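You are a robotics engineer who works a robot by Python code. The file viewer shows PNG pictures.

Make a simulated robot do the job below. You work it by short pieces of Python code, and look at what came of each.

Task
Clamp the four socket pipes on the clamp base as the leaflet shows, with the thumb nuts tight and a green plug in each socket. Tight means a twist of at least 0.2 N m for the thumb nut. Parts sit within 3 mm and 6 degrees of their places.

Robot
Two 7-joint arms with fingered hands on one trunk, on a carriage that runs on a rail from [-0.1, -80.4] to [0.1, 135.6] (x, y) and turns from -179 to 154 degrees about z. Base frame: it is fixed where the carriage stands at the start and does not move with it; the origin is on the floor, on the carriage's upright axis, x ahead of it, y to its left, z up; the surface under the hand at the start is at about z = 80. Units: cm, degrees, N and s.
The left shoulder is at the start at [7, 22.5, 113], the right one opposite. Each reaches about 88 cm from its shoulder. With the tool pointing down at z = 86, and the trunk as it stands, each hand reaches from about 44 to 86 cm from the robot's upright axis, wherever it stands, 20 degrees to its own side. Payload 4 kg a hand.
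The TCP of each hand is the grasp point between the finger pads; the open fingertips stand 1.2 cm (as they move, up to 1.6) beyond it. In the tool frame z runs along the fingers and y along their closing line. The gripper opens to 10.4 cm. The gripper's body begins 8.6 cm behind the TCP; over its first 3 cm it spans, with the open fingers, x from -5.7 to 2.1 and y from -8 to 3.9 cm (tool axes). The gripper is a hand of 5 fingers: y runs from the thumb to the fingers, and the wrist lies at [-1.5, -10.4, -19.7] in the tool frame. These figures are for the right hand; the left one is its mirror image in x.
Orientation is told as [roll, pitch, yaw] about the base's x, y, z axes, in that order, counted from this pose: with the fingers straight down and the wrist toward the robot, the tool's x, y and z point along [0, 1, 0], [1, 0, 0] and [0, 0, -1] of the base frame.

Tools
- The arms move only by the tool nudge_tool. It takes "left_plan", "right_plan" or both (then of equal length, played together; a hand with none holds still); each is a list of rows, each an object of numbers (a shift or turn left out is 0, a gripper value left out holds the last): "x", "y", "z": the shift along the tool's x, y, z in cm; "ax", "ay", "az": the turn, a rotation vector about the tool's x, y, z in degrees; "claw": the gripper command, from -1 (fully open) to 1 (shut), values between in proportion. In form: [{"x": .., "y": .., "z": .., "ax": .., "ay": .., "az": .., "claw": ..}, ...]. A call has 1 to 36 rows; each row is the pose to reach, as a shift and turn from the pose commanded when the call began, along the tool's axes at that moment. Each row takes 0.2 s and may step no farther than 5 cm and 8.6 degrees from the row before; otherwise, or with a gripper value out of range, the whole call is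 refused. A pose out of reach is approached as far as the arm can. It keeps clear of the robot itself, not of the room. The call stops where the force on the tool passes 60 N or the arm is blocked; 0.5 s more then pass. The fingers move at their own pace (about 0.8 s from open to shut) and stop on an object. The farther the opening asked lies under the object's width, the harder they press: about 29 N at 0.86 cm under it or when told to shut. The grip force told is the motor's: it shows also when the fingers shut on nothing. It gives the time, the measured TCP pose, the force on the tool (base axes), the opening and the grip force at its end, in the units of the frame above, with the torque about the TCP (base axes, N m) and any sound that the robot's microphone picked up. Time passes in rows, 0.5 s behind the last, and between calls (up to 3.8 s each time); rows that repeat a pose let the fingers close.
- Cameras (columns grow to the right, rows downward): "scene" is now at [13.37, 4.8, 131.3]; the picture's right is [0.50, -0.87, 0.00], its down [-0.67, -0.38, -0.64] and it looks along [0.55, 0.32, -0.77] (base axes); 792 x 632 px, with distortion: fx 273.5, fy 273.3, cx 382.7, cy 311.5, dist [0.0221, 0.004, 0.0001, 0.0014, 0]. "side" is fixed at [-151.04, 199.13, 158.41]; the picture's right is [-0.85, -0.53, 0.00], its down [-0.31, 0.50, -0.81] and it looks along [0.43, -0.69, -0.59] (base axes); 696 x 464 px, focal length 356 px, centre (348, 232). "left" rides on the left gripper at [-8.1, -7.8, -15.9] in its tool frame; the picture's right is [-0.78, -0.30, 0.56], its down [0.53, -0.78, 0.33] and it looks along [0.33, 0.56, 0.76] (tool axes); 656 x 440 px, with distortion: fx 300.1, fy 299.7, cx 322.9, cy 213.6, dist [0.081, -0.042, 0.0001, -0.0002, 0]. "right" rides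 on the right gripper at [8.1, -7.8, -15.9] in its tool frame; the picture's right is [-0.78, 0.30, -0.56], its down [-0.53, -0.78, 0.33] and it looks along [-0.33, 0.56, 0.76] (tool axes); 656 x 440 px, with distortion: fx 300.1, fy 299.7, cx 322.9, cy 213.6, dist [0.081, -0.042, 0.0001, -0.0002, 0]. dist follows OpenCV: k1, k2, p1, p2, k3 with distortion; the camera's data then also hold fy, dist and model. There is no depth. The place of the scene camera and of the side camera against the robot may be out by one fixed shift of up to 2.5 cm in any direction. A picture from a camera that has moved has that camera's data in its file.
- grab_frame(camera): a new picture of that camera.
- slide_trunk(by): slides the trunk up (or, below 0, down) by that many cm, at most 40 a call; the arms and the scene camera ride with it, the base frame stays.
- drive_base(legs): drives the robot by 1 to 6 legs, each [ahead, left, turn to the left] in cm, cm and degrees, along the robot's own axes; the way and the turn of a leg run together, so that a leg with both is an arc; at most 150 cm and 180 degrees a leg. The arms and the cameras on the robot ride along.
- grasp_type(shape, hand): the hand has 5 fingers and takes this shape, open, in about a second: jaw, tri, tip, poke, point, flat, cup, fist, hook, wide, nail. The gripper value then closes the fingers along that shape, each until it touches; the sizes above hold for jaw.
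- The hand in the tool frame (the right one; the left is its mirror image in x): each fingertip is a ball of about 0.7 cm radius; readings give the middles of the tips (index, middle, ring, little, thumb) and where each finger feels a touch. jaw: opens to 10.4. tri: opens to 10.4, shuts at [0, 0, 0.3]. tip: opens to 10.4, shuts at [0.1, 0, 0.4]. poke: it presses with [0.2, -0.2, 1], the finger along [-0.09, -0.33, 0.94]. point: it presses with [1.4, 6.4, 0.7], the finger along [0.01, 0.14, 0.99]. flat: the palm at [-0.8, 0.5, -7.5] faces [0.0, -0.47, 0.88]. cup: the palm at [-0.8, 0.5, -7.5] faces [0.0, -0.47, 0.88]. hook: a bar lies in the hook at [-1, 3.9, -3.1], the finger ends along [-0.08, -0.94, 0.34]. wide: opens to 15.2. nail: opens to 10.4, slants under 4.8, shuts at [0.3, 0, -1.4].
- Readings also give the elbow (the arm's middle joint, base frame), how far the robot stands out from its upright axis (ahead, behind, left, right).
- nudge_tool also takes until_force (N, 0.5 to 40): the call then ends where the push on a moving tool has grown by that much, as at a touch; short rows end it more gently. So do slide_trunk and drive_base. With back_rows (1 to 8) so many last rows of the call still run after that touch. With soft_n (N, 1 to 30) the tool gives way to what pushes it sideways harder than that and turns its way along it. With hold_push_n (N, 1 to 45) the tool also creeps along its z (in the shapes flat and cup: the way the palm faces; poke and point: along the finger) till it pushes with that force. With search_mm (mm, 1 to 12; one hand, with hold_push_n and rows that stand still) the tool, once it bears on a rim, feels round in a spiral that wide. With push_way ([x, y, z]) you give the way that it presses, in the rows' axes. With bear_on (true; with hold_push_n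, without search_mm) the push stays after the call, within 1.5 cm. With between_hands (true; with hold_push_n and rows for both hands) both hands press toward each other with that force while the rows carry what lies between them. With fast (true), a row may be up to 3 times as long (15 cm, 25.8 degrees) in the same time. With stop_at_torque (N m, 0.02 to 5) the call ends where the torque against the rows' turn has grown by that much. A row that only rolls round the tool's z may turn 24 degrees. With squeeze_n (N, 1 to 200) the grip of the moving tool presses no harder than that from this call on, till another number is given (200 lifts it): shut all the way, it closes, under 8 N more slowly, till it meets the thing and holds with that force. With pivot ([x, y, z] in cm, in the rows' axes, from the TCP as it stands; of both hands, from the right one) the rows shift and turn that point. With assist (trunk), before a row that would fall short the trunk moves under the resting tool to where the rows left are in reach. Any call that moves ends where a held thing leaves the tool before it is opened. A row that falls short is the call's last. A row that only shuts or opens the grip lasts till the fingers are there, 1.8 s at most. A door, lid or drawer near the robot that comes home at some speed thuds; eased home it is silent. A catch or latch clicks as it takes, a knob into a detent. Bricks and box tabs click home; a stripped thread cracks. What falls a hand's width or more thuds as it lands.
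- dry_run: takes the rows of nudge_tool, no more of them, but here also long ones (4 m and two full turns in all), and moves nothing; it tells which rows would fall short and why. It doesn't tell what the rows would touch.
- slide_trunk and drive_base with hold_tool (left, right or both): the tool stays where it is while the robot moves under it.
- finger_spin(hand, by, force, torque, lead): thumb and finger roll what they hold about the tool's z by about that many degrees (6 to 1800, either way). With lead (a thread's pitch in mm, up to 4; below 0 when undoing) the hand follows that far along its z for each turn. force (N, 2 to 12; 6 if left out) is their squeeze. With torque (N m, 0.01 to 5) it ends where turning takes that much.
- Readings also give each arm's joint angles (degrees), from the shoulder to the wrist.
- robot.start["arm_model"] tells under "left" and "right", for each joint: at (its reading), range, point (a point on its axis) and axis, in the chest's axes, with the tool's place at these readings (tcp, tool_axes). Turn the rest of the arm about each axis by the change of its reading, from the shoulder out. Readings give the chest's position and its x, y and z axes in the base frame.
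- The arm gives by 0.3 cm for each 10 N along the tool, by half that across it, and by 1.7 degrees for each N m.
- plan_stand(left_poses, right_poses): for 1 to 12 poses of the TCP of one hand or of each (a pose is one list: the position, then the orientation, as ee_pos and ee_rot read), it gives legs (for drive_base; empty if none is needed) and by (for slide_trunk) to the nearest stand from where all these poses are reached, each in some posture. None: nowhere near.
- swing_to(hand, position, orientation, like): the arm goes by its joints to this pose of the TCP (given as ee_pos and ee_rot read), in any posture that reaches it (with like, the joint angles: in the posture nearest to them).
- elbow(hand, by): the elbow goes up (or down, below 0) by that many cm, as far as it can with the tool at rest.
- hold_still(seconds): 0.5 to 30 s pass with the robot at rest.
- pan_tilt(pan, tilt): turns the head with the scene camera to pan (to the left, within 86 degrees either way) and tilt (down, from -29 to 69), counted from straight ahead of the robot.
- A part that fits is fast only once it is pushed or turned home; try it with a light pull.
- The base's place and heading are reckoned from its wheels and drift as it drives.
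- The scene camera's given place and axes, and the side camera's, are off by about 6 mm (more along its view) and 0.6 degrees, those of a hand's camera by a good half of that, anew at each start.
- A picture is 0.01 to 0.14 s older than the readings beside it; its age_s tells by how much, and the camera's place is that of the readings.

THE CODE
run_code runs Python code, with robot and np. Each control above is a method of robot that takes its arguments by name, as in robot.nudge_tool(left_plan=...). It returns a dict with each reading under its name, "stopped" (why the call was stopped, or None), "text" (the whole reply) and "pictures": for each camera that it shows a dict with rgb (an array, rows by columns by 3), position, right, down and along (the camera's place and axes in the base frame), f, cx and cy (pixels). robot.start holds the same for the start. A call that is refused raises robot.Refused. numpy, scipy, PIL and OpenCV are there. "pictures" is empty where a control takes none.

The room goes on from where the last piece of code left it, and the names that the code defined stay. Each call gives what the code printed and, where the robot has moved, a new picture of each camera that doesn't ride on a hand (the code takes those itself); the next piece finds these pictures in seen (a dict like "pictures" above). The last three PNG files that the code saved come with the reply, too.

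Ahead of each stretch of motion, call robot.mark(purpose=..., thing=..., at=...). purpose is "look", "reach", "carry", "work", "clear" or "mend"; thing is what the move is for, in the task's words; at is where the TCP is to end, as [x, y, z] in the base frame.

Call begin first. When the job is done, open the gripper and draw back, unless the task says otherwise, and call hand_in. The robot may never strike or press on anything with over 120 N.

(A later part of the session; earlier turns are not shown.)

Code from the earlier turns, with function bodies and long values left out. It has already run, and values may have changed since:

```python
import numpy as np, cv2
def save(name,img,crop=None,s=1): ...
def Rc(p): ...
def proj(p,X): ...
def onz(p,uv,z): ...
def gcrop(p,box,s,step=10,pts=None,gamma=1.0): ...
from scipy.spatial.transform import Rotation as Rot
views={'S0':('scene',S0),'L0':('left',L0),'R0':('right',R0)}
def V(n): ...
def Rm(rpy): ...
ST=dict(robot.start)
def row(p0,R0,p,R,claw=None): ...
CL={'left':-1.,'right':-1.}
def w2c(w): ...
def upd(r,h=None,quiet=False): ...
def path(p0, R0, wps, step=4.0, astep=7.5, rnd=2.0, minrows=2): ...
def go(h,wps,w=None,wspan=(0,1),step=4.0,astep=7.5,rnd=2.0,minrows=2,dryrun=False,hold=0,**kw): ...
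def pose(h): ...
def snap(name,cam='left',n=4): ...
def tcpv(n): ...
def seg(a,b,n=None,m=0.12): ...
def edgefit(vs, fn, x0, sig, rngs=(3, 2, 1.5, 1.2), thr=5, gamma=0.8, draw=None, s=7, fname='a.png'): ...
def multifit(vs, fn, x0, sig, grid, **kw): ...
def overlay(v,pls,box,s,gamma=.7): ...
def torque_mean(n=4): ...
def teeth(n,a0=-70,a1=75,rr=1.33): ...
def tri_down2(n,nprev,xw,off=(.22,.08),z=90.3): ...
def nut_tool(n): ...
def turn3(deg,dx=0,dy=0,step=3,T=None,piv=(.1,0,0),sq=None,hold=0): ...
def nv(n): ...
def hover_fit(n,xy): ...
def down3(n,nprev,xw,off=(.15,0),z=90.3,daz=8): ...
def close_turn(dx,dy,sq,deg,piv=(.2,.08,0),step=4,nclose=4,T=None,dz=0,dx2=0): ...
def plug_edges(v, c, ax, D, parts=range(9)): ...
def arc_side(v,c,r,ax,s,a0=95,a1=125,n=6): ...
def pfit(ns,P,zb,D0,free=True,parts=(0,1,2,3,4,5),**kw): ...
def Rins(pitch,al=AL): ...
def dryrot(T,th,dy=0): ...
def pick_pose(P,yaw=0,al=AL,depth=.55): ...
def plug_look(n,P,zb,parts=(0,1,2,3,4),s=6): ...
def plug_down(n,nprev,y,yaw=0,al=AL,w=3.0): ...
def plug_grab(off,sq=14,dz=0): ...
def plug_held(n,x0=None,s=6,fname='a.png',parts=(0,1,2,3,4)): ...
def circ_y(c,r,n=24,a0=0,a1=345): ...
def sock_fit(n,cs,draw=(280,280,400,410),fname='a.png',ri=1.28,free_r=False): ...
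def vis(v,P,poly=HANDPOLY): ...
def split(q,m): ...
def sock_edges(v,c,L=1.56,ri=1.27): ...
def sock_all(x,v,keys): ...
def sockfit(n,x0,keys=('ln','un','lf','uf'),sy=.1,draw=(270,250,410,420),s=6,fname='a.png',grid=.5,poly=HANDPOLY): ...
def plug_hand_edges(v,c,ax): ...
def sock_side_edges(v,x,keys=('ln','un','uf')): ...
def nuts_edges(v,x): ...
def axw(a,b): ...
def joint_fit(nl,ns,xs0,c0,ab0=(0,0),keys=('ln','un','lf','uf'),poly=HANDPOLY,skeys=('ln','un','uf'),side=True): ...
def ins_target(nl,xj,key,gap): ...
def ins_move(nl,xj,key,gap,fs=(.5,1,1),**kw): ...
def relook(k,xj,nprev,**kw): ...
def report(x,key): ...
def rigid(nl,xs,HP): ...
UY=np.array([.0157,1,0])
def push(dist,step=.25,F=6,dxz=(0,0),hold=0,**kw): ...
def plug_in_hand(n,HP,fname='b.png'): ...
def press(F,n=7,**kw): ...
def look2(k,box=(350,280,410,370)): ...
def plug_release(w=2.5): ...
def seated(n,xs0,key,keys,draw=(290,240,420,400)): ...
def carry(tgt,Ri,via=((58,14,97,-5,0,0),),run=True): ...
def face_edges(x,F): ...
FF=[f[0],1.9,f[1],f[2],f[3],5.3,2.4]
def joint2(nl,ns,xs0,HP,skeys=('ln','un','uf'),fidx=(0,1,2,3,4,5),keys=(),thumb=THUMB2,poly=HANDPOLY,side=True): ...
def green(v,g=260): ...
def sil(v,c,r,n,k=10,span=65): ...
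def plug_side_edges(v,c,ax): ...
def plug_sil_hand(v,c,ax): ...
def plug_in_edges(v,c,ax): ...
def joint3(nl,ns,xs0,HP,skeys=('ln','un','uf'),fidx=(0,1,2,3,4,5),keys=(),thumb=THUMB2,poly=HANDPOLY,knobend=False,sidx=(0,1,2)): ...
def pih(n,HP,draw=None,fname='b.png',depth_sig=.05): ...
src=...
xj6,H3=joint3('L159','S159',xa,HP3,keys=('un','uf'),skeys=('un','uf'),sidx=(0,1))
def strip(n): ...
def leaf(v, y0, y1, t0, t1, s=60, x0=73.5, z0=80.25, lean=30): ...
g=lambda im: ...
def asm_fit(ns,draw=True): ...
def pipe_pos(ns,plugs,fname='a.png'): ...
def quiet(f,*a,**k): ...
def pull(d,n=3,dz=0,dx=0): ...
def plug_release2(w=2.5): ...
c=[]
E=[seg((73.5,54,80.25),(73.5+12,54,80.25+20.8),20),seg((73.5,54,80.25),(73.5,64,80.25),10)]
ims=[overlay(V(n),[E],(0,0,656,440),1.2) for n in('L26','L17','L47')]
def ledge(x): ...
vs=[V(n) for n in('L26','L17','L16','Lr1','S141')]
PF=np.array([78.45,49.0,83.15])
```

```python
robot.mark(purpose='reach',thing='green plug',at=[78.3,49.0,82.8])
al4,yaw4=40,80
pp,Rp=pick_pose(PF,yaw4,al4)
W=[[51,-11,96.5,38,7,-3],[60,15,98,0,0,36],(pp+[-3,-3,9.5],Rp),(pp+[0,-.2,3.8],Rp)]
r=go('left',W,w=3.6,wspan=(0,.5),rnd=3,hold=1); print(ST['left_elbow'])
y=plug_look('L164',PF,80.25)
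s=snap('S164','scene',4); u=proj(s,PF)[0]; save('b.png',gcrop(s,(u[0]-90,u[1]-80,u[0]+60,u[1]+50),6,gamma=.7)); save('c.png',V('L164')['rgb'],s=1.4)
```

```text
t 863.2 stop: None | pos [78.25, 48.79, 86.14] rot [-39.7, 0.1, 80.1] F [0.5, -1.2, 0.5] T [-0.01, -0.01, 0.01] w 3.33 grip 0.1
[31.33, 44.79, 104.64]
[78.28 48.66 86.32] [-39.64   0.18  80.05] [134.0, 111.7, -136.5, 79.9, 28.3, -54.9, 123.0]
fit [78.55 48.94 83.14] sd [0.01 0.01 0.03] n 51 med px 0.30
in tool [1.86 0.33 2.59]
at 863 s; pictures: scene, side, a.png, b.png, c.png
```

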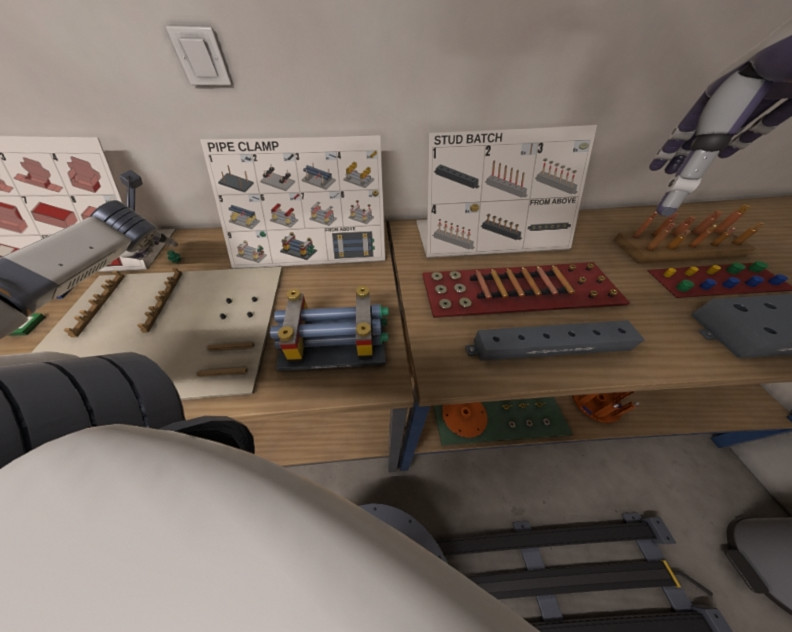

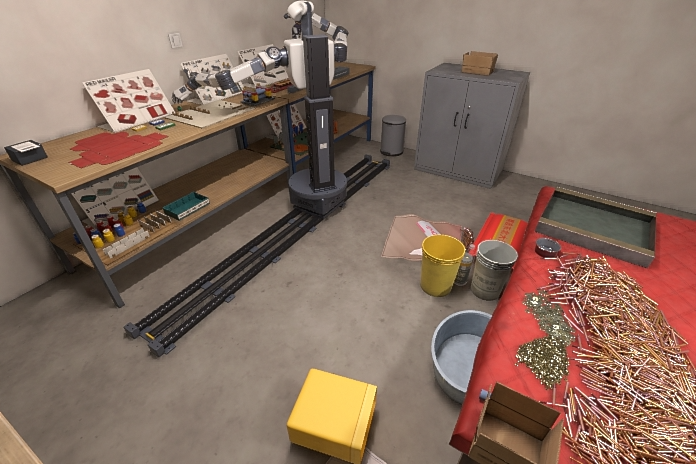

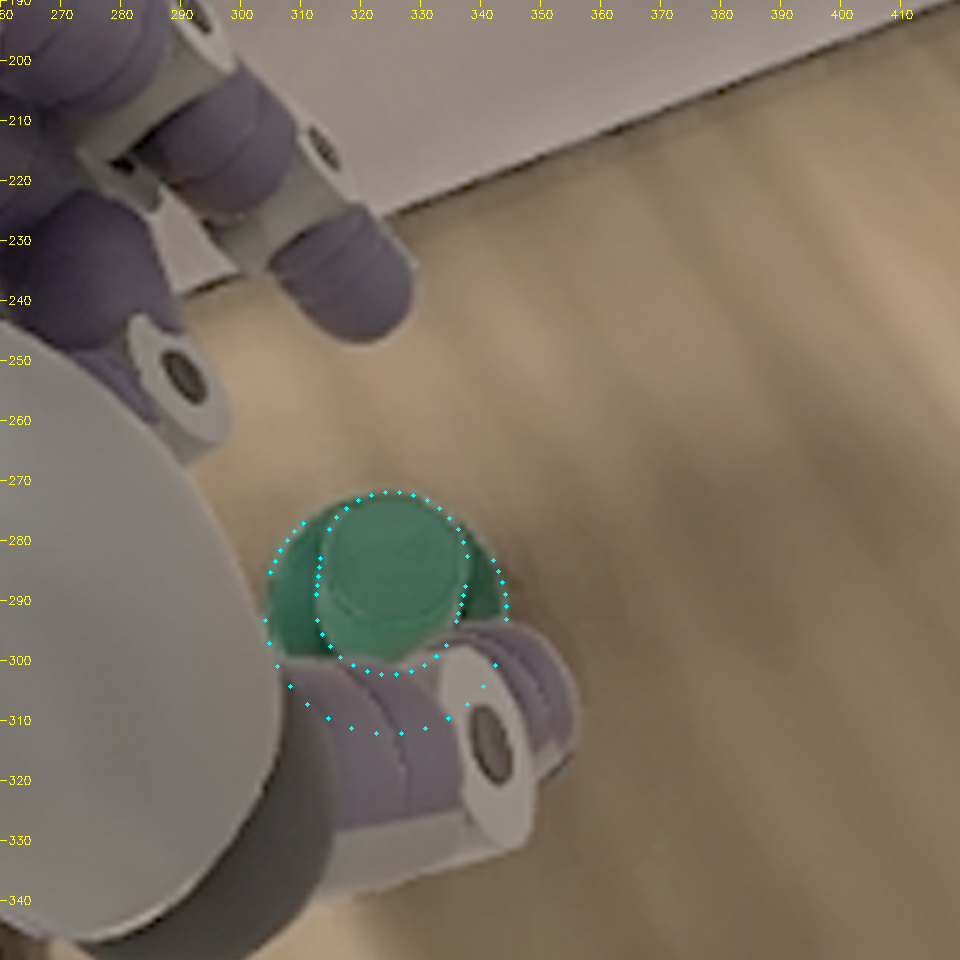

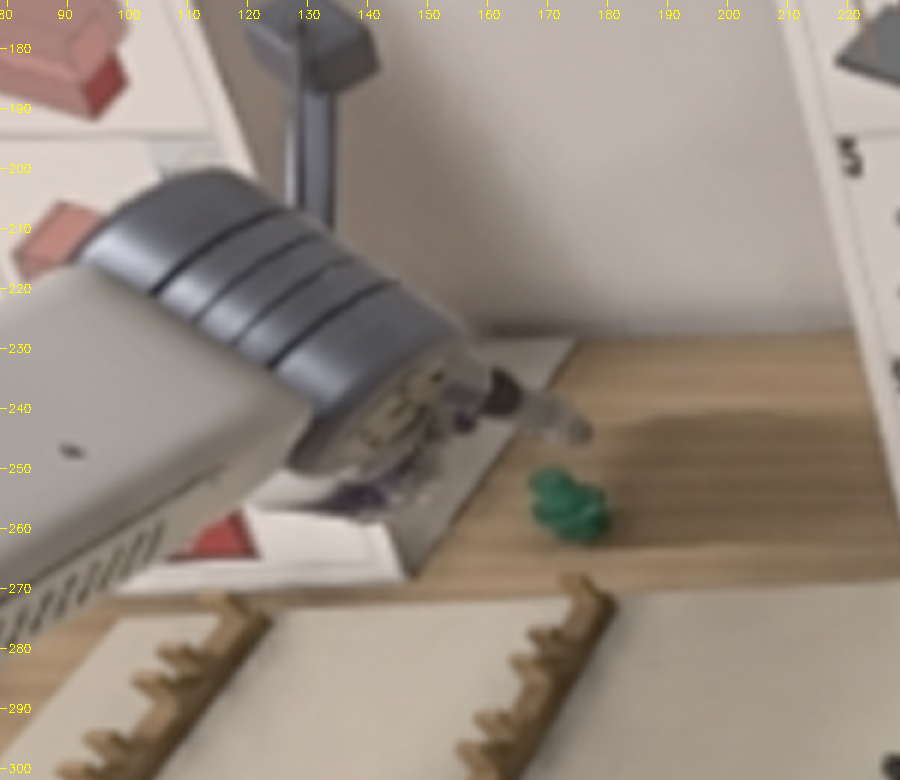

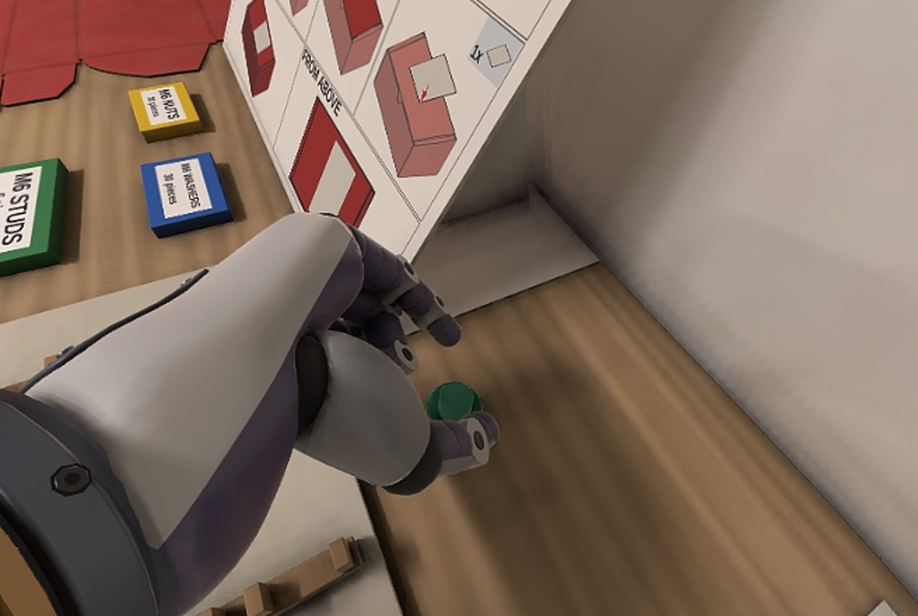

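```python
y2,off=plug_down('L165','L164',y+[0,0,.05],yaw4,al4)
```

```text
t 865.0 stop: None | pos [78.55, 49.24, 82.6] rot [-39.7, 0.1, 80.0] F [-0.4, -0.1, 0.2] T [-0.01, -0.02, 0.02] w 2.89 grip 0.0
None
[78.64 49.07 82.64] [-39.75   0.16  80.01] [138.8, 111.3, -146.1, 75.2, 26.2, -49.8, 127.1]
fit [78.63 48.85 83.21] sd [0.01 0.02 0.04] n 44 med px 0.20
in tool [-0.38 -0.22 -0.42]
off [-0.17 -0.19  0.08]
at 865 s; pictures: scene, side, a.png
```

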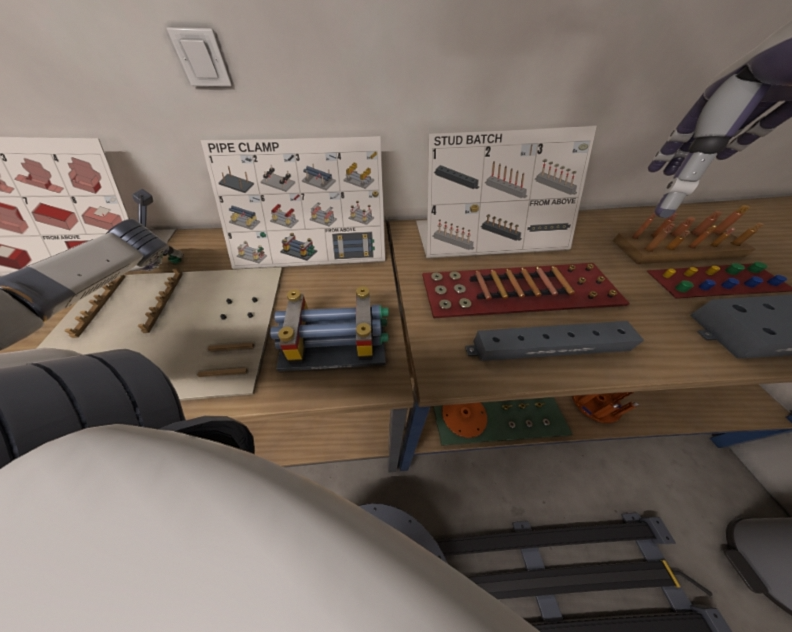

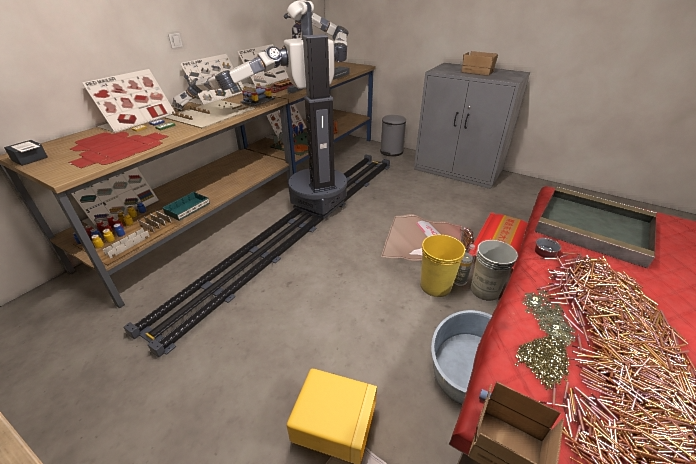

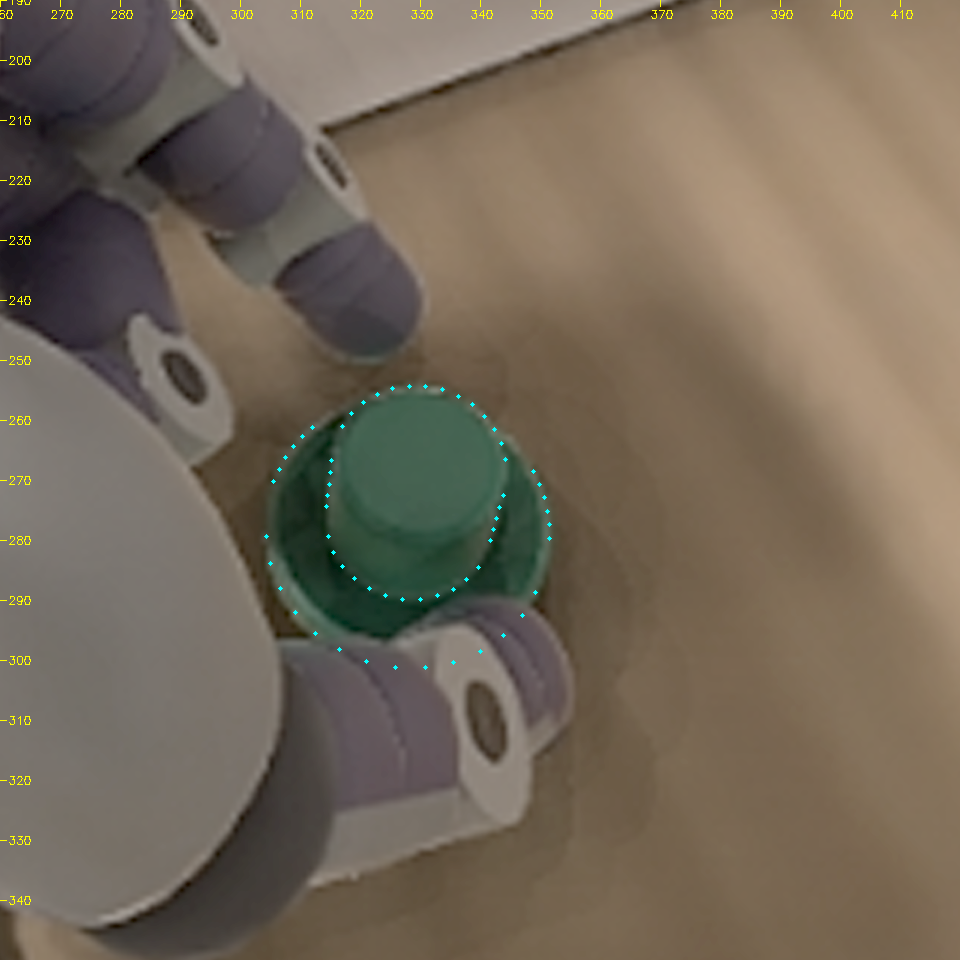

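```python
r=plug_grab([-.13,-.17],dz=.08)
robot.mark(purpose='carry',thing='green plug',at=[45.8,-7.5,87.0])
Ri=Rot.from_euler('z',-4.5,degrees=True).as_matrix()@Rins(10,40)
r=carry([45.75,-10.5,87.3],Ri,via=((60,16,98,2,0,36),))
if r is not None:
    snap('L166',n=8); snap('S166','scene',6)
    a=np.radians(al4); AX4=np.array([-np.sin(a),0,-np.cos(a)])
    H0=pih('L166',(np.array([-.42,-.03,-.27]),AX4),draw=(295,240,365,305),depth_sig=.15); print(H0)
    save('c.png',gcrop(V('L166'),(260,220,460,440),4,gamma=.55)); print(ST['left_touch'],ST['left_joint angles'])
```

```text
t 867.1 stop: None | pos [78.37, 49.19, 82.72] rot [-39.7, 0.1, 80.0] F [1.1, 0.1, 1.5] T [0.02, -0.03, 0.03] w 1.18 grip 14.1
[[-0.11, 1.16, 0.45], [-0.02, -1.56, 0.32]] [[0.09, 0.88, 0.52], None, None, None, [0.16, -1.25, 0.47]]
23 every row is in reach
t 872.2 stop: None | pos [45.65, -10.72, 87.19] rot [49.9, 9.7, -4.3] F [-0.1, 0.2, 0.3] T [-0.01, 0.0, 0.0] w 1.16 grip 14.3
fit [-0.02  0.13 -0.24  1.63 -2.07] sd [0.01 0.01 0.07 0.55 0.74] n 76 med px 0.18
(array([-0.48, -0.24, -0.43]), array([-0.62, -0.04, -0.78]))
[[0.03, 0.95, 0.48], None, None, None, [0.07, -1.31, 0.55]] [103.6, 11.4, -125.7, 104.0, 86.2, -106.9, 97.3]
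at 872 s; pictures: scene, side, b.png, c.png
```

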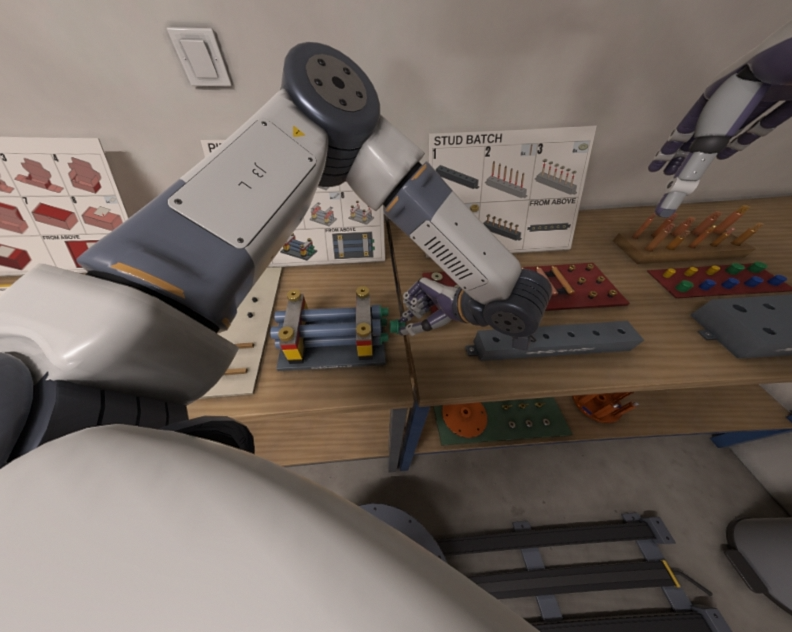

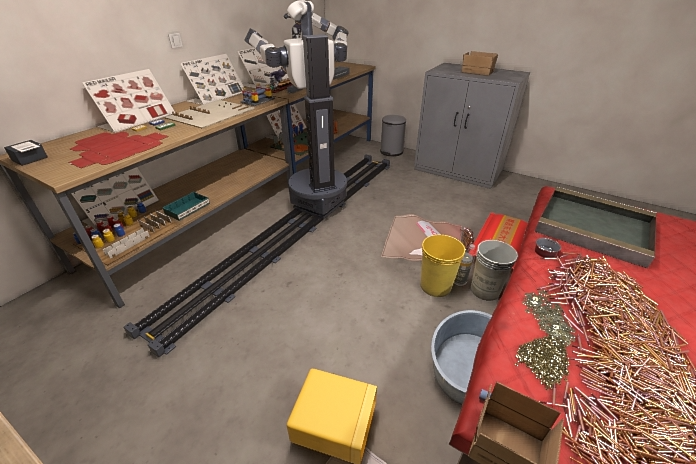

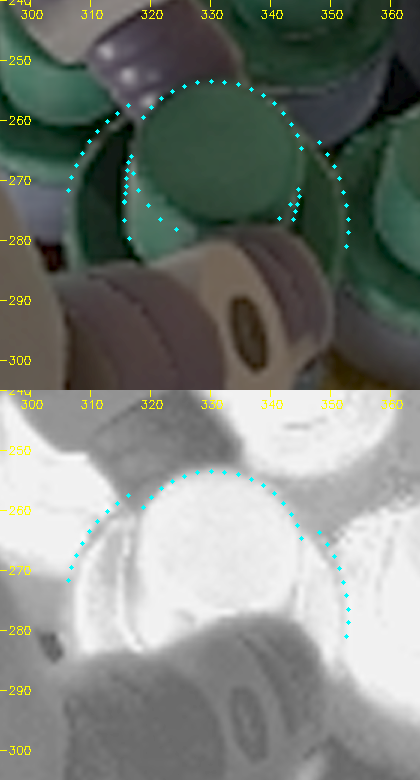

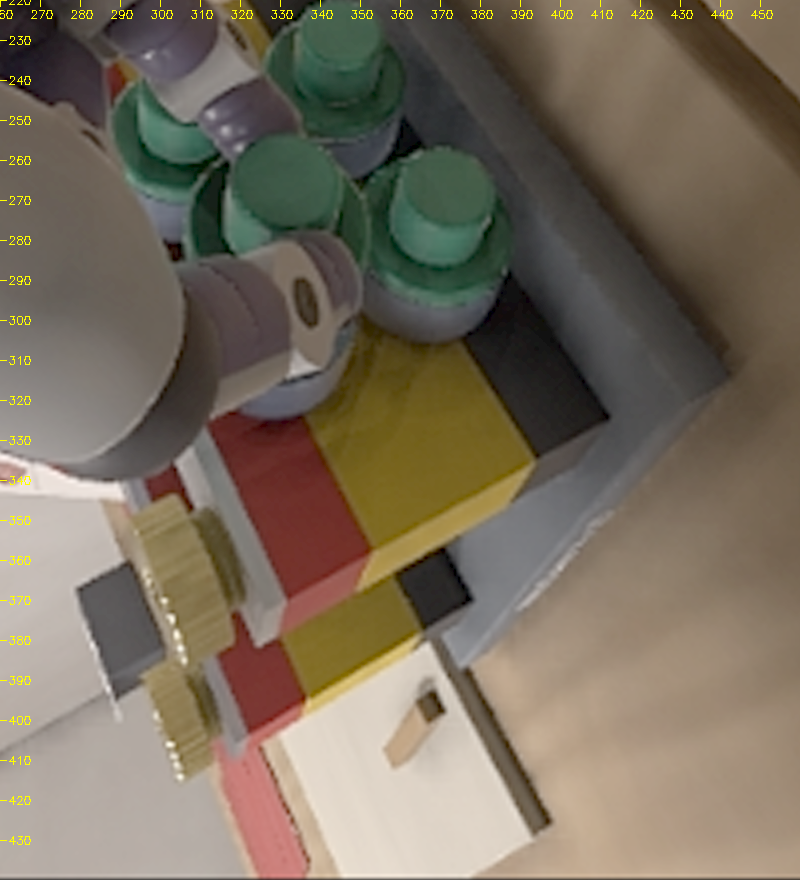

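```python
src4=src.replace("def joint3","def joint4").replace("vg,sg=green(v),green(s)","vg,sg=v,green(s)"); exec(src4)
xj7,HP4=joint4('L166','S166',xj6,(np.array([-.42,-.12,-.3]),np.array([-.64,.04,-.765])),keys=('un',),skeys=('un',),sidx=(0,1,2)); report(xj7,'un')
```

```text
fit [47.59 -6.36 83.47] sd [0.01 0.03 0.01] n 48 med px 0.12
fit [47.73 -5.99 83.56] sd [0.02 0.02 0.02] n 111 med px 0.26
fit [ 47.6   -6.29  83.44  45.36 -11.1   87.12   1.14  -1.44   0.14   0.19
   0.1 ] sd [0.01 0.05 0.02 0.03 0.06 0.02 0.7  0.72 0.08 0.05 0.1 ] n 258 med px 0.23
in hand (array([-0.46, -0.11, -0.28]), array([-0.65,  0.1 , -0.76]))
shank tip - mouth [-0.3  -1.94  0.25] flange - mouth [-0.28 -3.12  0.22] tilt 2.0434336585832327 -1.4389905561676322
at 872 s; pictures: a.png
```

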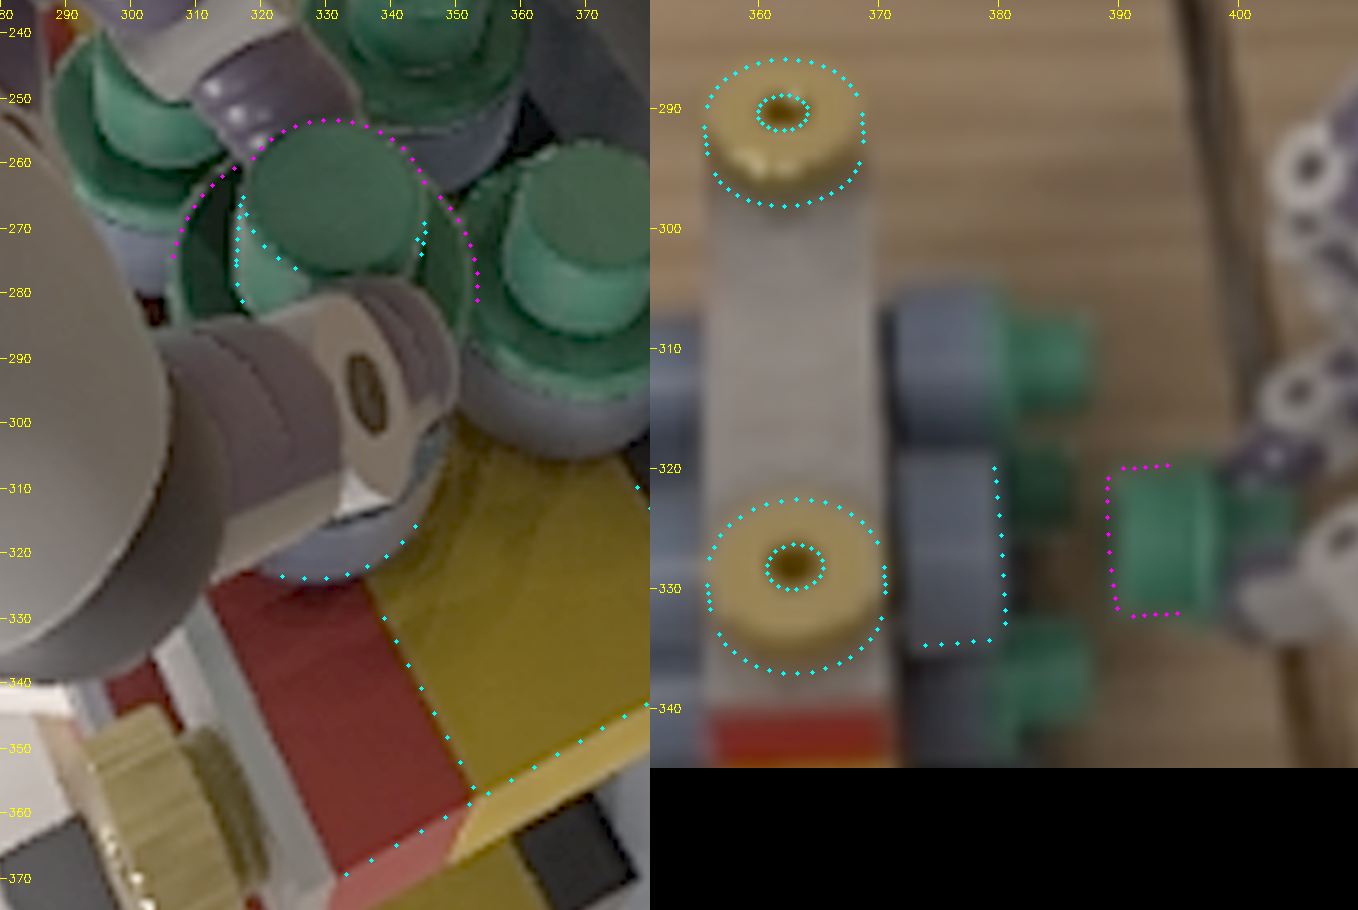

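```python
xa=xj7.copy(); xa[6:8]=[0.2,-1.2]; xa[3]-=.02
p,R=tcpv('L166'); HP4=(R.T@(xa[3:6]-p),R.T@axw(*xa[6:8]))
r=ins_move('L166',xa,'un',.55,fs=(.35,.7,1,1),until_force=3)
snap('L167',n=8); snap('S167','scene',6)
xj8,H3=joint4('L167','S167',xa,HP4,keys=('un',),skeys=('un',),sidx=(0,1)); report(xj8,'un'); report(rigid('L167',xj8,HP4),'un')
```

```text
t 873.2 stop: None | pos [45.82, -9.23, 87.04] rot [48.6, 9.8, -5.9] F [0.6, 0.1, 0.0] T [-0.01, 0.01, 0.01] w 1.16 grip 14.3
fit [47.57 -6.35 83.42] sd [0.01 0.06 0.02] n 48 med px 0.12
fit [47.76 -6.   83.51] sd [0.02 0.02 0.02] n 111 med px 0.23
fit [47.57 -6.32 83.4  45.89 -9.37 86.76 -1.6   0.58  0.27  0.23  0.03] sd [0.01 0.05 0.02 0.05 0.1  0.04 0.69 0.52 0.08 0.05 0.1 ] n 245 med px 0.21
in hand (array([-0.31,  0.05,  0.04]), array([-0.64,  0.07, -0.76]))
shank tip - mouth [ 0.4  -0.18 -0.17] flange - mouth [ 0.37 -1.36 -0.16] tilt -0.6960815372948163 0.5838709069090161
shank tip - mouth [ 0.19 -0.5  -0.02] flange - mouth [ 0.16 -1.68 -0.02] tilt -0.13719891249272698 0.021026893384831633
at 873 s; pictures: scene, side, a.png
```

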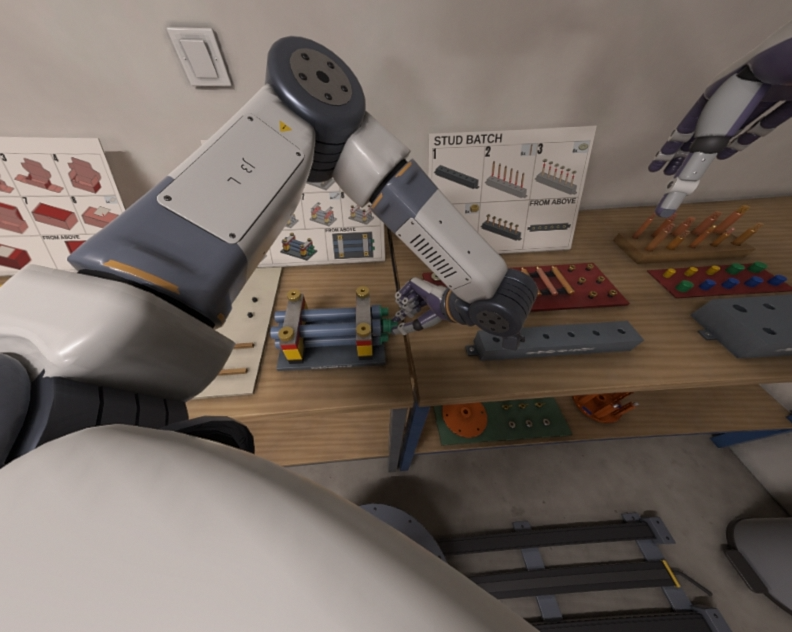

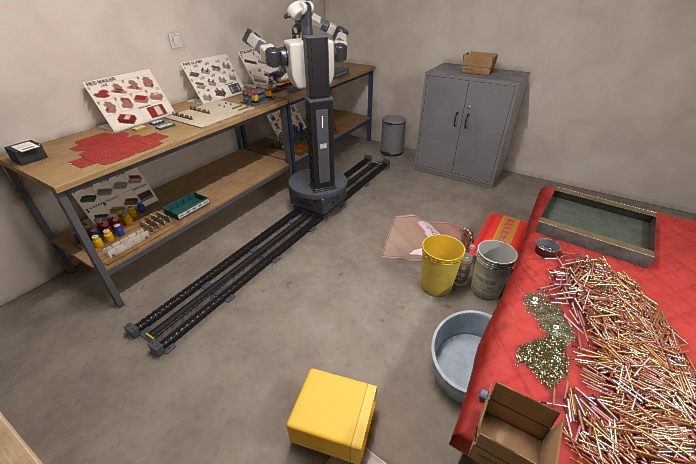

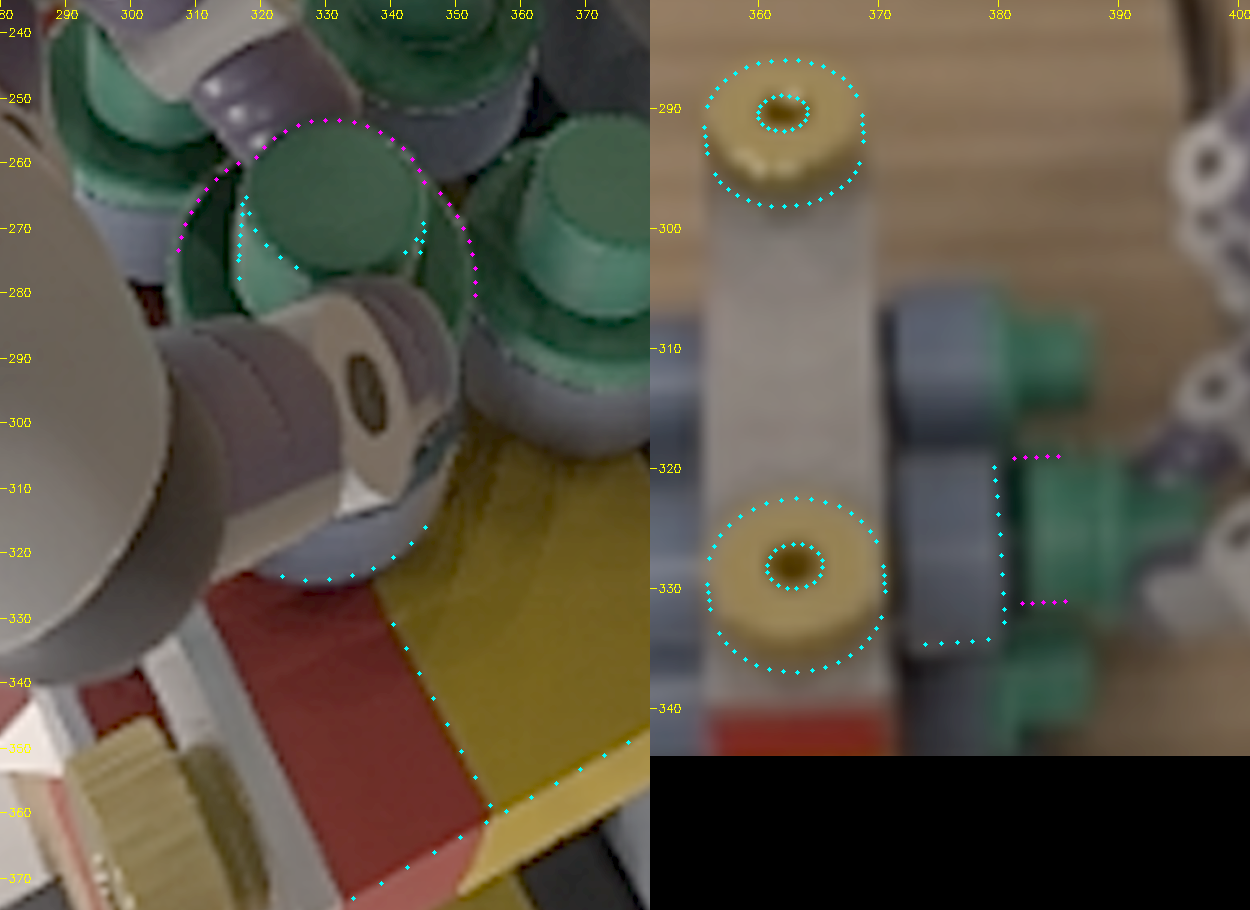

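```python
robot.mark(purpose='work',thing='green plug',at=[45.65,-7.2,87.0])
r=push(1.3,step=.22,F=4,dxz=(-.22,-.02))
if r['stopped'] is None: r=press(8,n=7)
look2(168)
```

```text
t 875.2 stop: stopped in row 6 (left hand): the force on the tool changed by as much as was asked; the commanded pose now lies on the row's line, as far along as the tool got | pos [45.66, -8.14, 86.87] rot [48.8, 9.7, -5.9] F [0.8, -0.1, -0.1] T [-0.02, 0.01, -0.01] w 1.15 grip 14.0
["stopped in row 6 (left hand): the force on the tool changed by as much as was asked; the commanded pose now lies on the row's line, as far along as the tool got"] [[-0.11, 1.16, 0.45], [-0.17, -1.47, 0.31]] [[0.04, 0.74, 0.46], None, None, None, [0.07, -1.22, 0.54]]
moved [-0.19  1.11  0.05]
base shift px [0.16 0.56] bar [-1.18  0.53]
at 875 s; pictures: scene, side, a.png
```

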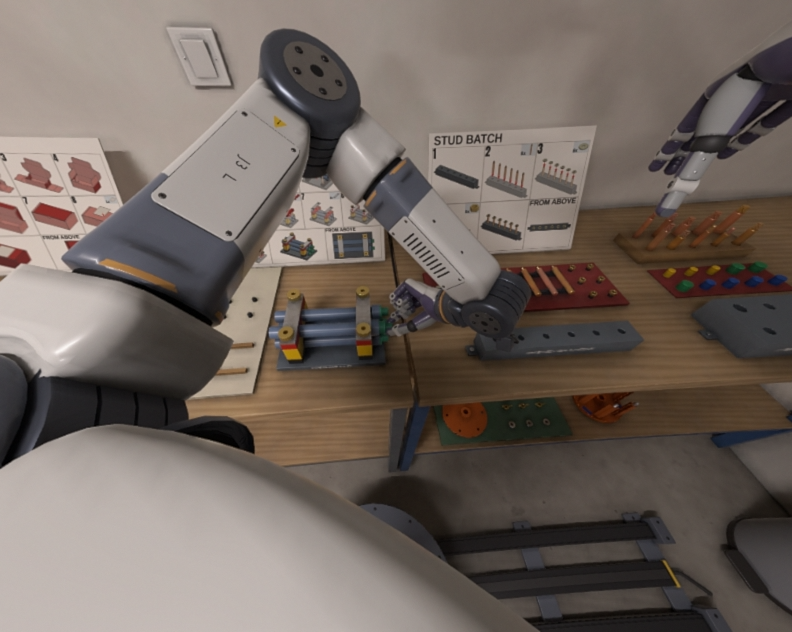

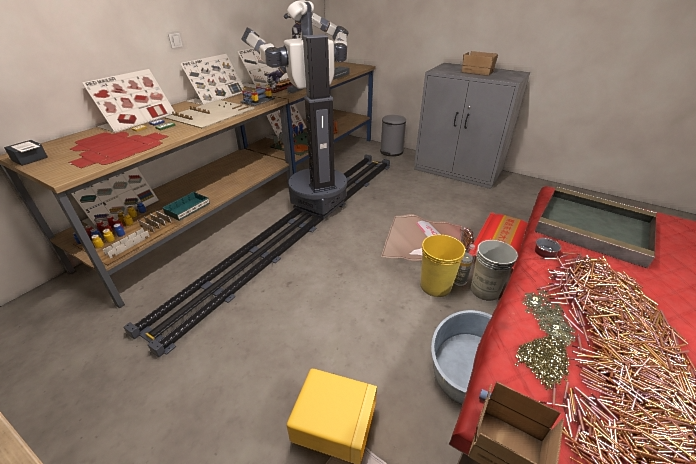

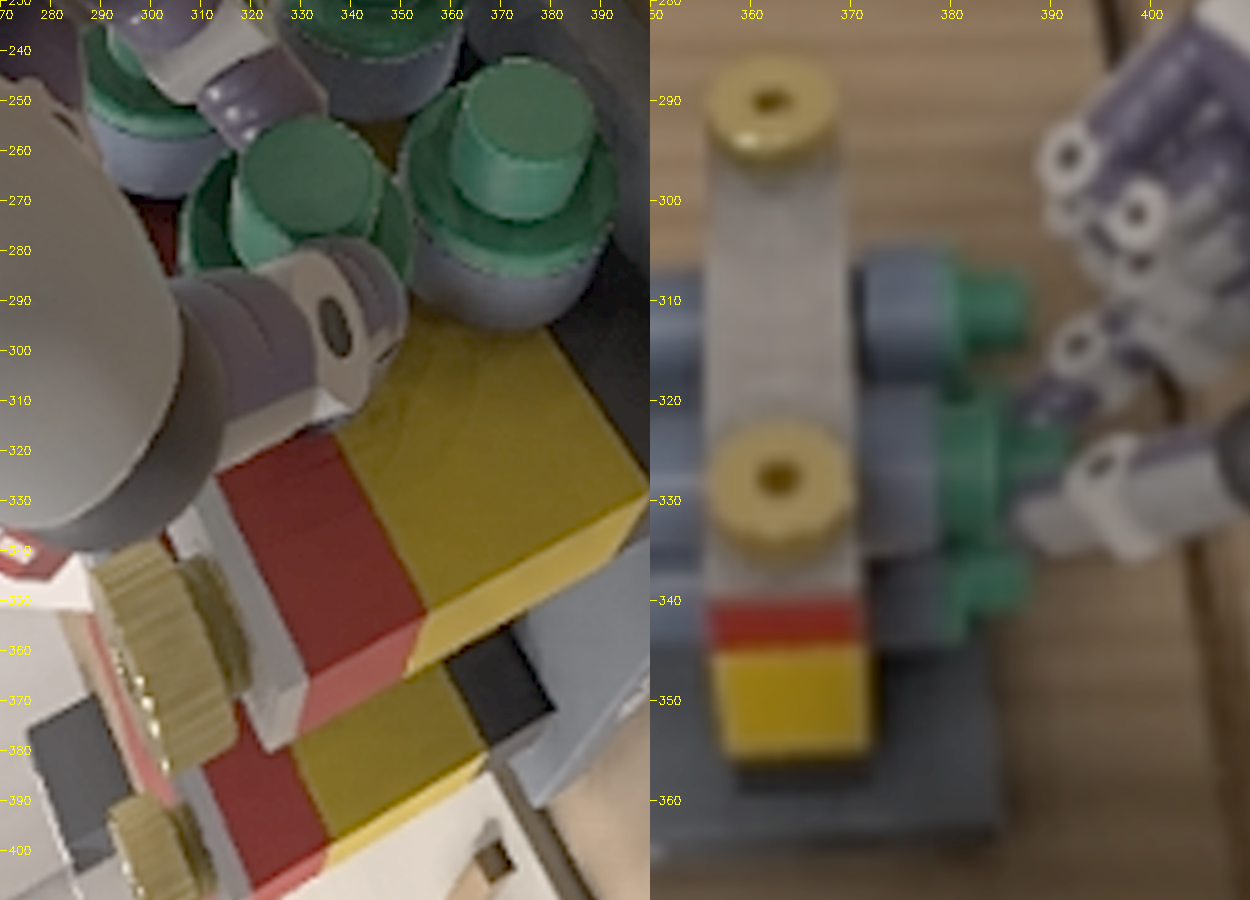

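```python
v=V('L168'); g=np.arange(-.5,.51,.1)
xs=multifit([v],lambda y:[[face_edges(y,FF)[i] for i in (0,1,2,3,4,5)]],xj8[:3],[.3,.03,.3],[(0,g),(2,g)],gamma=.6,thr=2)
report(rigid('L168',xs,HP4),'un')
x9,H9=joint4('L168','S168',xs,HP4,keys=(),skeys=(),sidx=(0,1)); report(x9,'un')
snap('S168b','scene',16)
save('b.png',np.hstack([gcrop(V('S168b'),(365,300,405,350),16,gamma=.7),gcrop(V('L168'),(295,245,365,330),9.42,gamma=.5)[:800]]))
```

```text
fit [47.56 -6.32 83.52] sd [0.01 0.03 0.01] n 48 med px 0.15
shank tip - mouth [ 0.    0.62 -0.08] flange - mouth [-0.02 -0.56 -0.09] tilt -0.12899054681344724 -0.0955185436868531
fit [47.56 -6.32 83.52] sd [0.01 0.03 0.01] n 48 med px 0.15
fit [47.69 -6.   83.62] sd [0.02 0.02 0.02] n 111 med px 0.22
fit [47.56 -6.32 83.52 45.44 -8.75 86.97 -0.01 -2.23  0.25  0.22 -0.06] sd [0.01 0.06 0.02 0.07 0.12 0.04 0.65 0.53 0.1  0.06 0.12] n 210 med px 0.20
in hand (array([-0.57, -0.19, -0.43]), array([-0.67,  0.11, -0.73]))
shank tip - mouth [-0.12  0.44  0.06] flange - mouth [-0.12 -0.74  0.01] tilt 0.8898359700987 -2.2281812079663785
at 875 s; pictures: a.png, b.png
```

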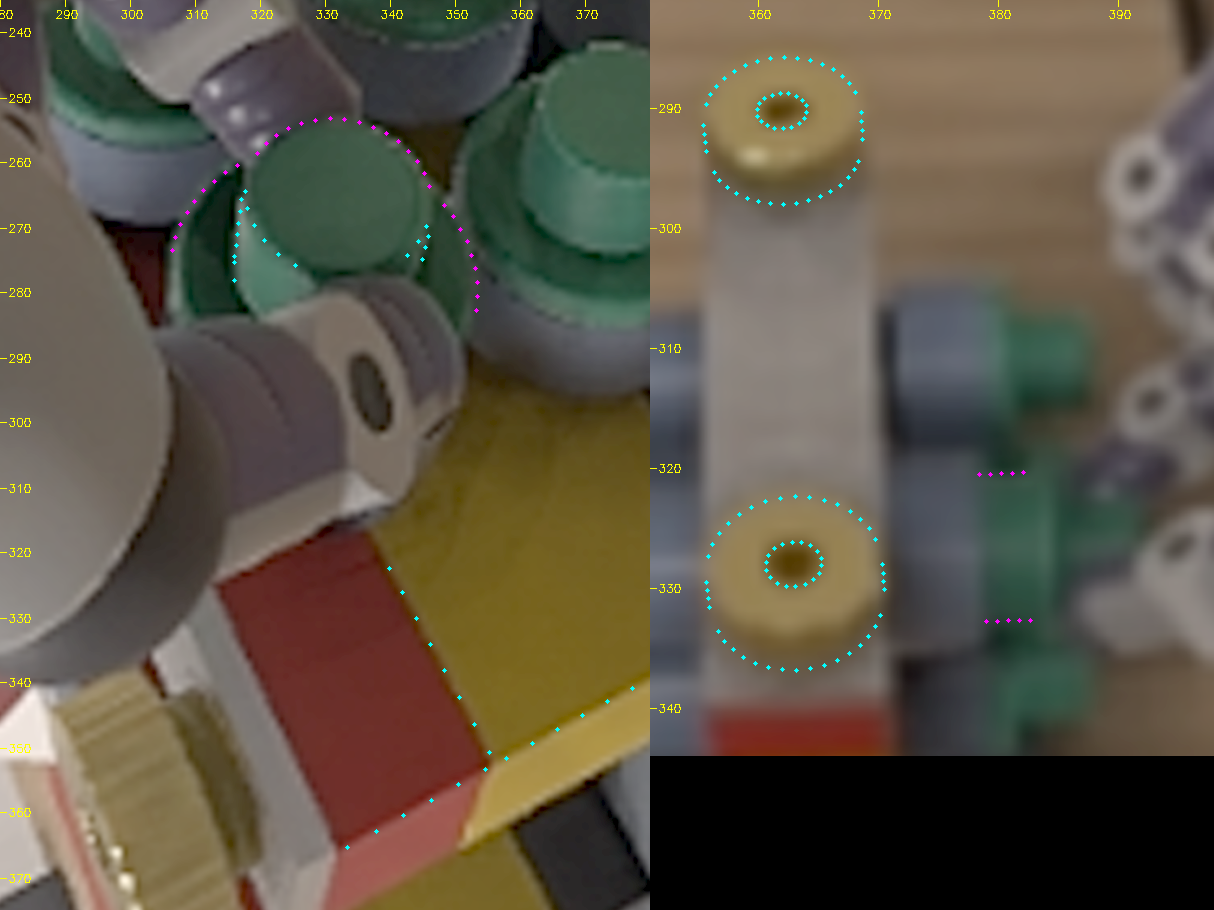

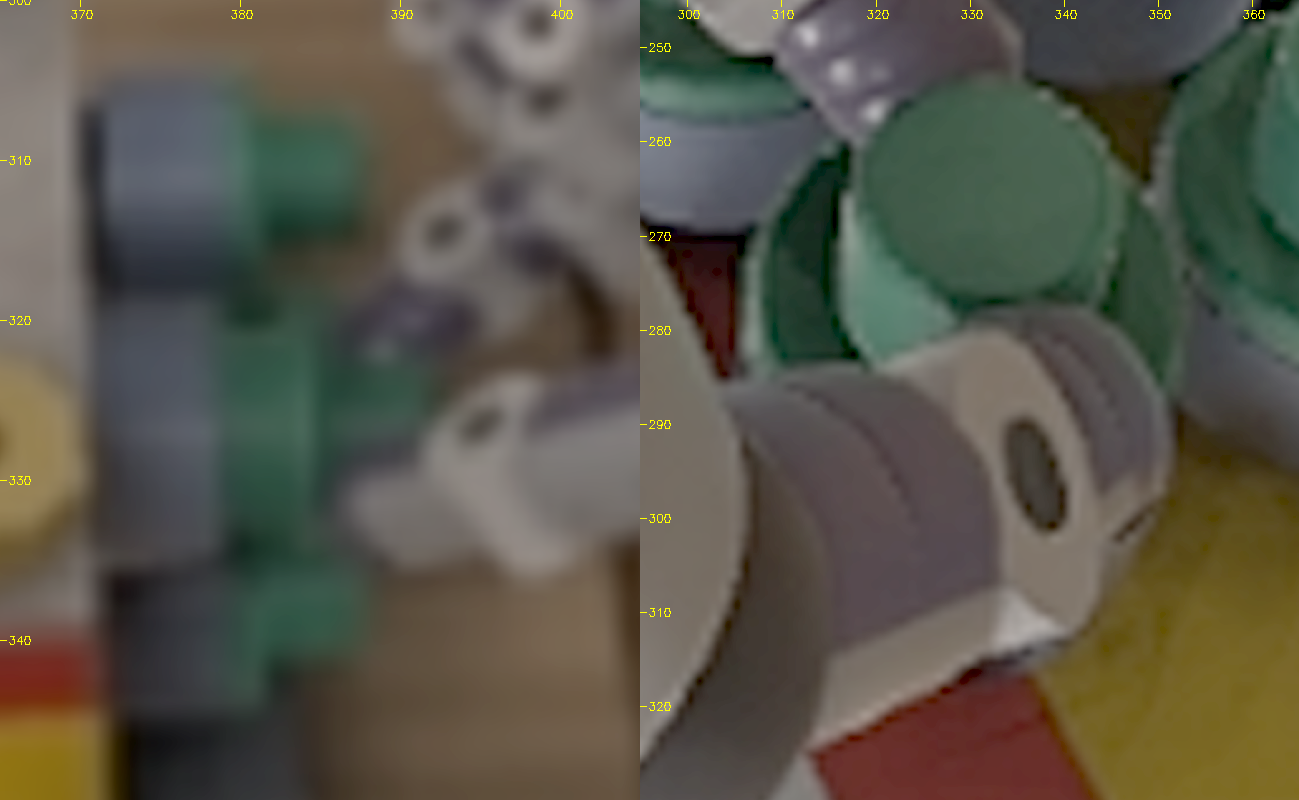

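```python
r=press(8,n=8)
look2(169)
```

```text
t 877.1 stop: None | pos [45.65, -7.19, 86.9] rot [48.8, 9.7, -5.9] F [-0.8, -2.9, 2.7] T [0.0, 0.02, 0.01] w 1.15 grip 14.0
[] [-0.58, -2.46, 2.93] [[-0.11, 1.16, 0.45], [-0.01, -1.51, 0.31]] [[0.03, 0.9, 0.5], None, None, None, [0.04, -1.19, 0.65]]
moved [-0.01  0.88 -0.11]
base shift px [0.07 0.51] bar [-0.81  0.46]
at 877 s; pictures: scene, side, a.png
```

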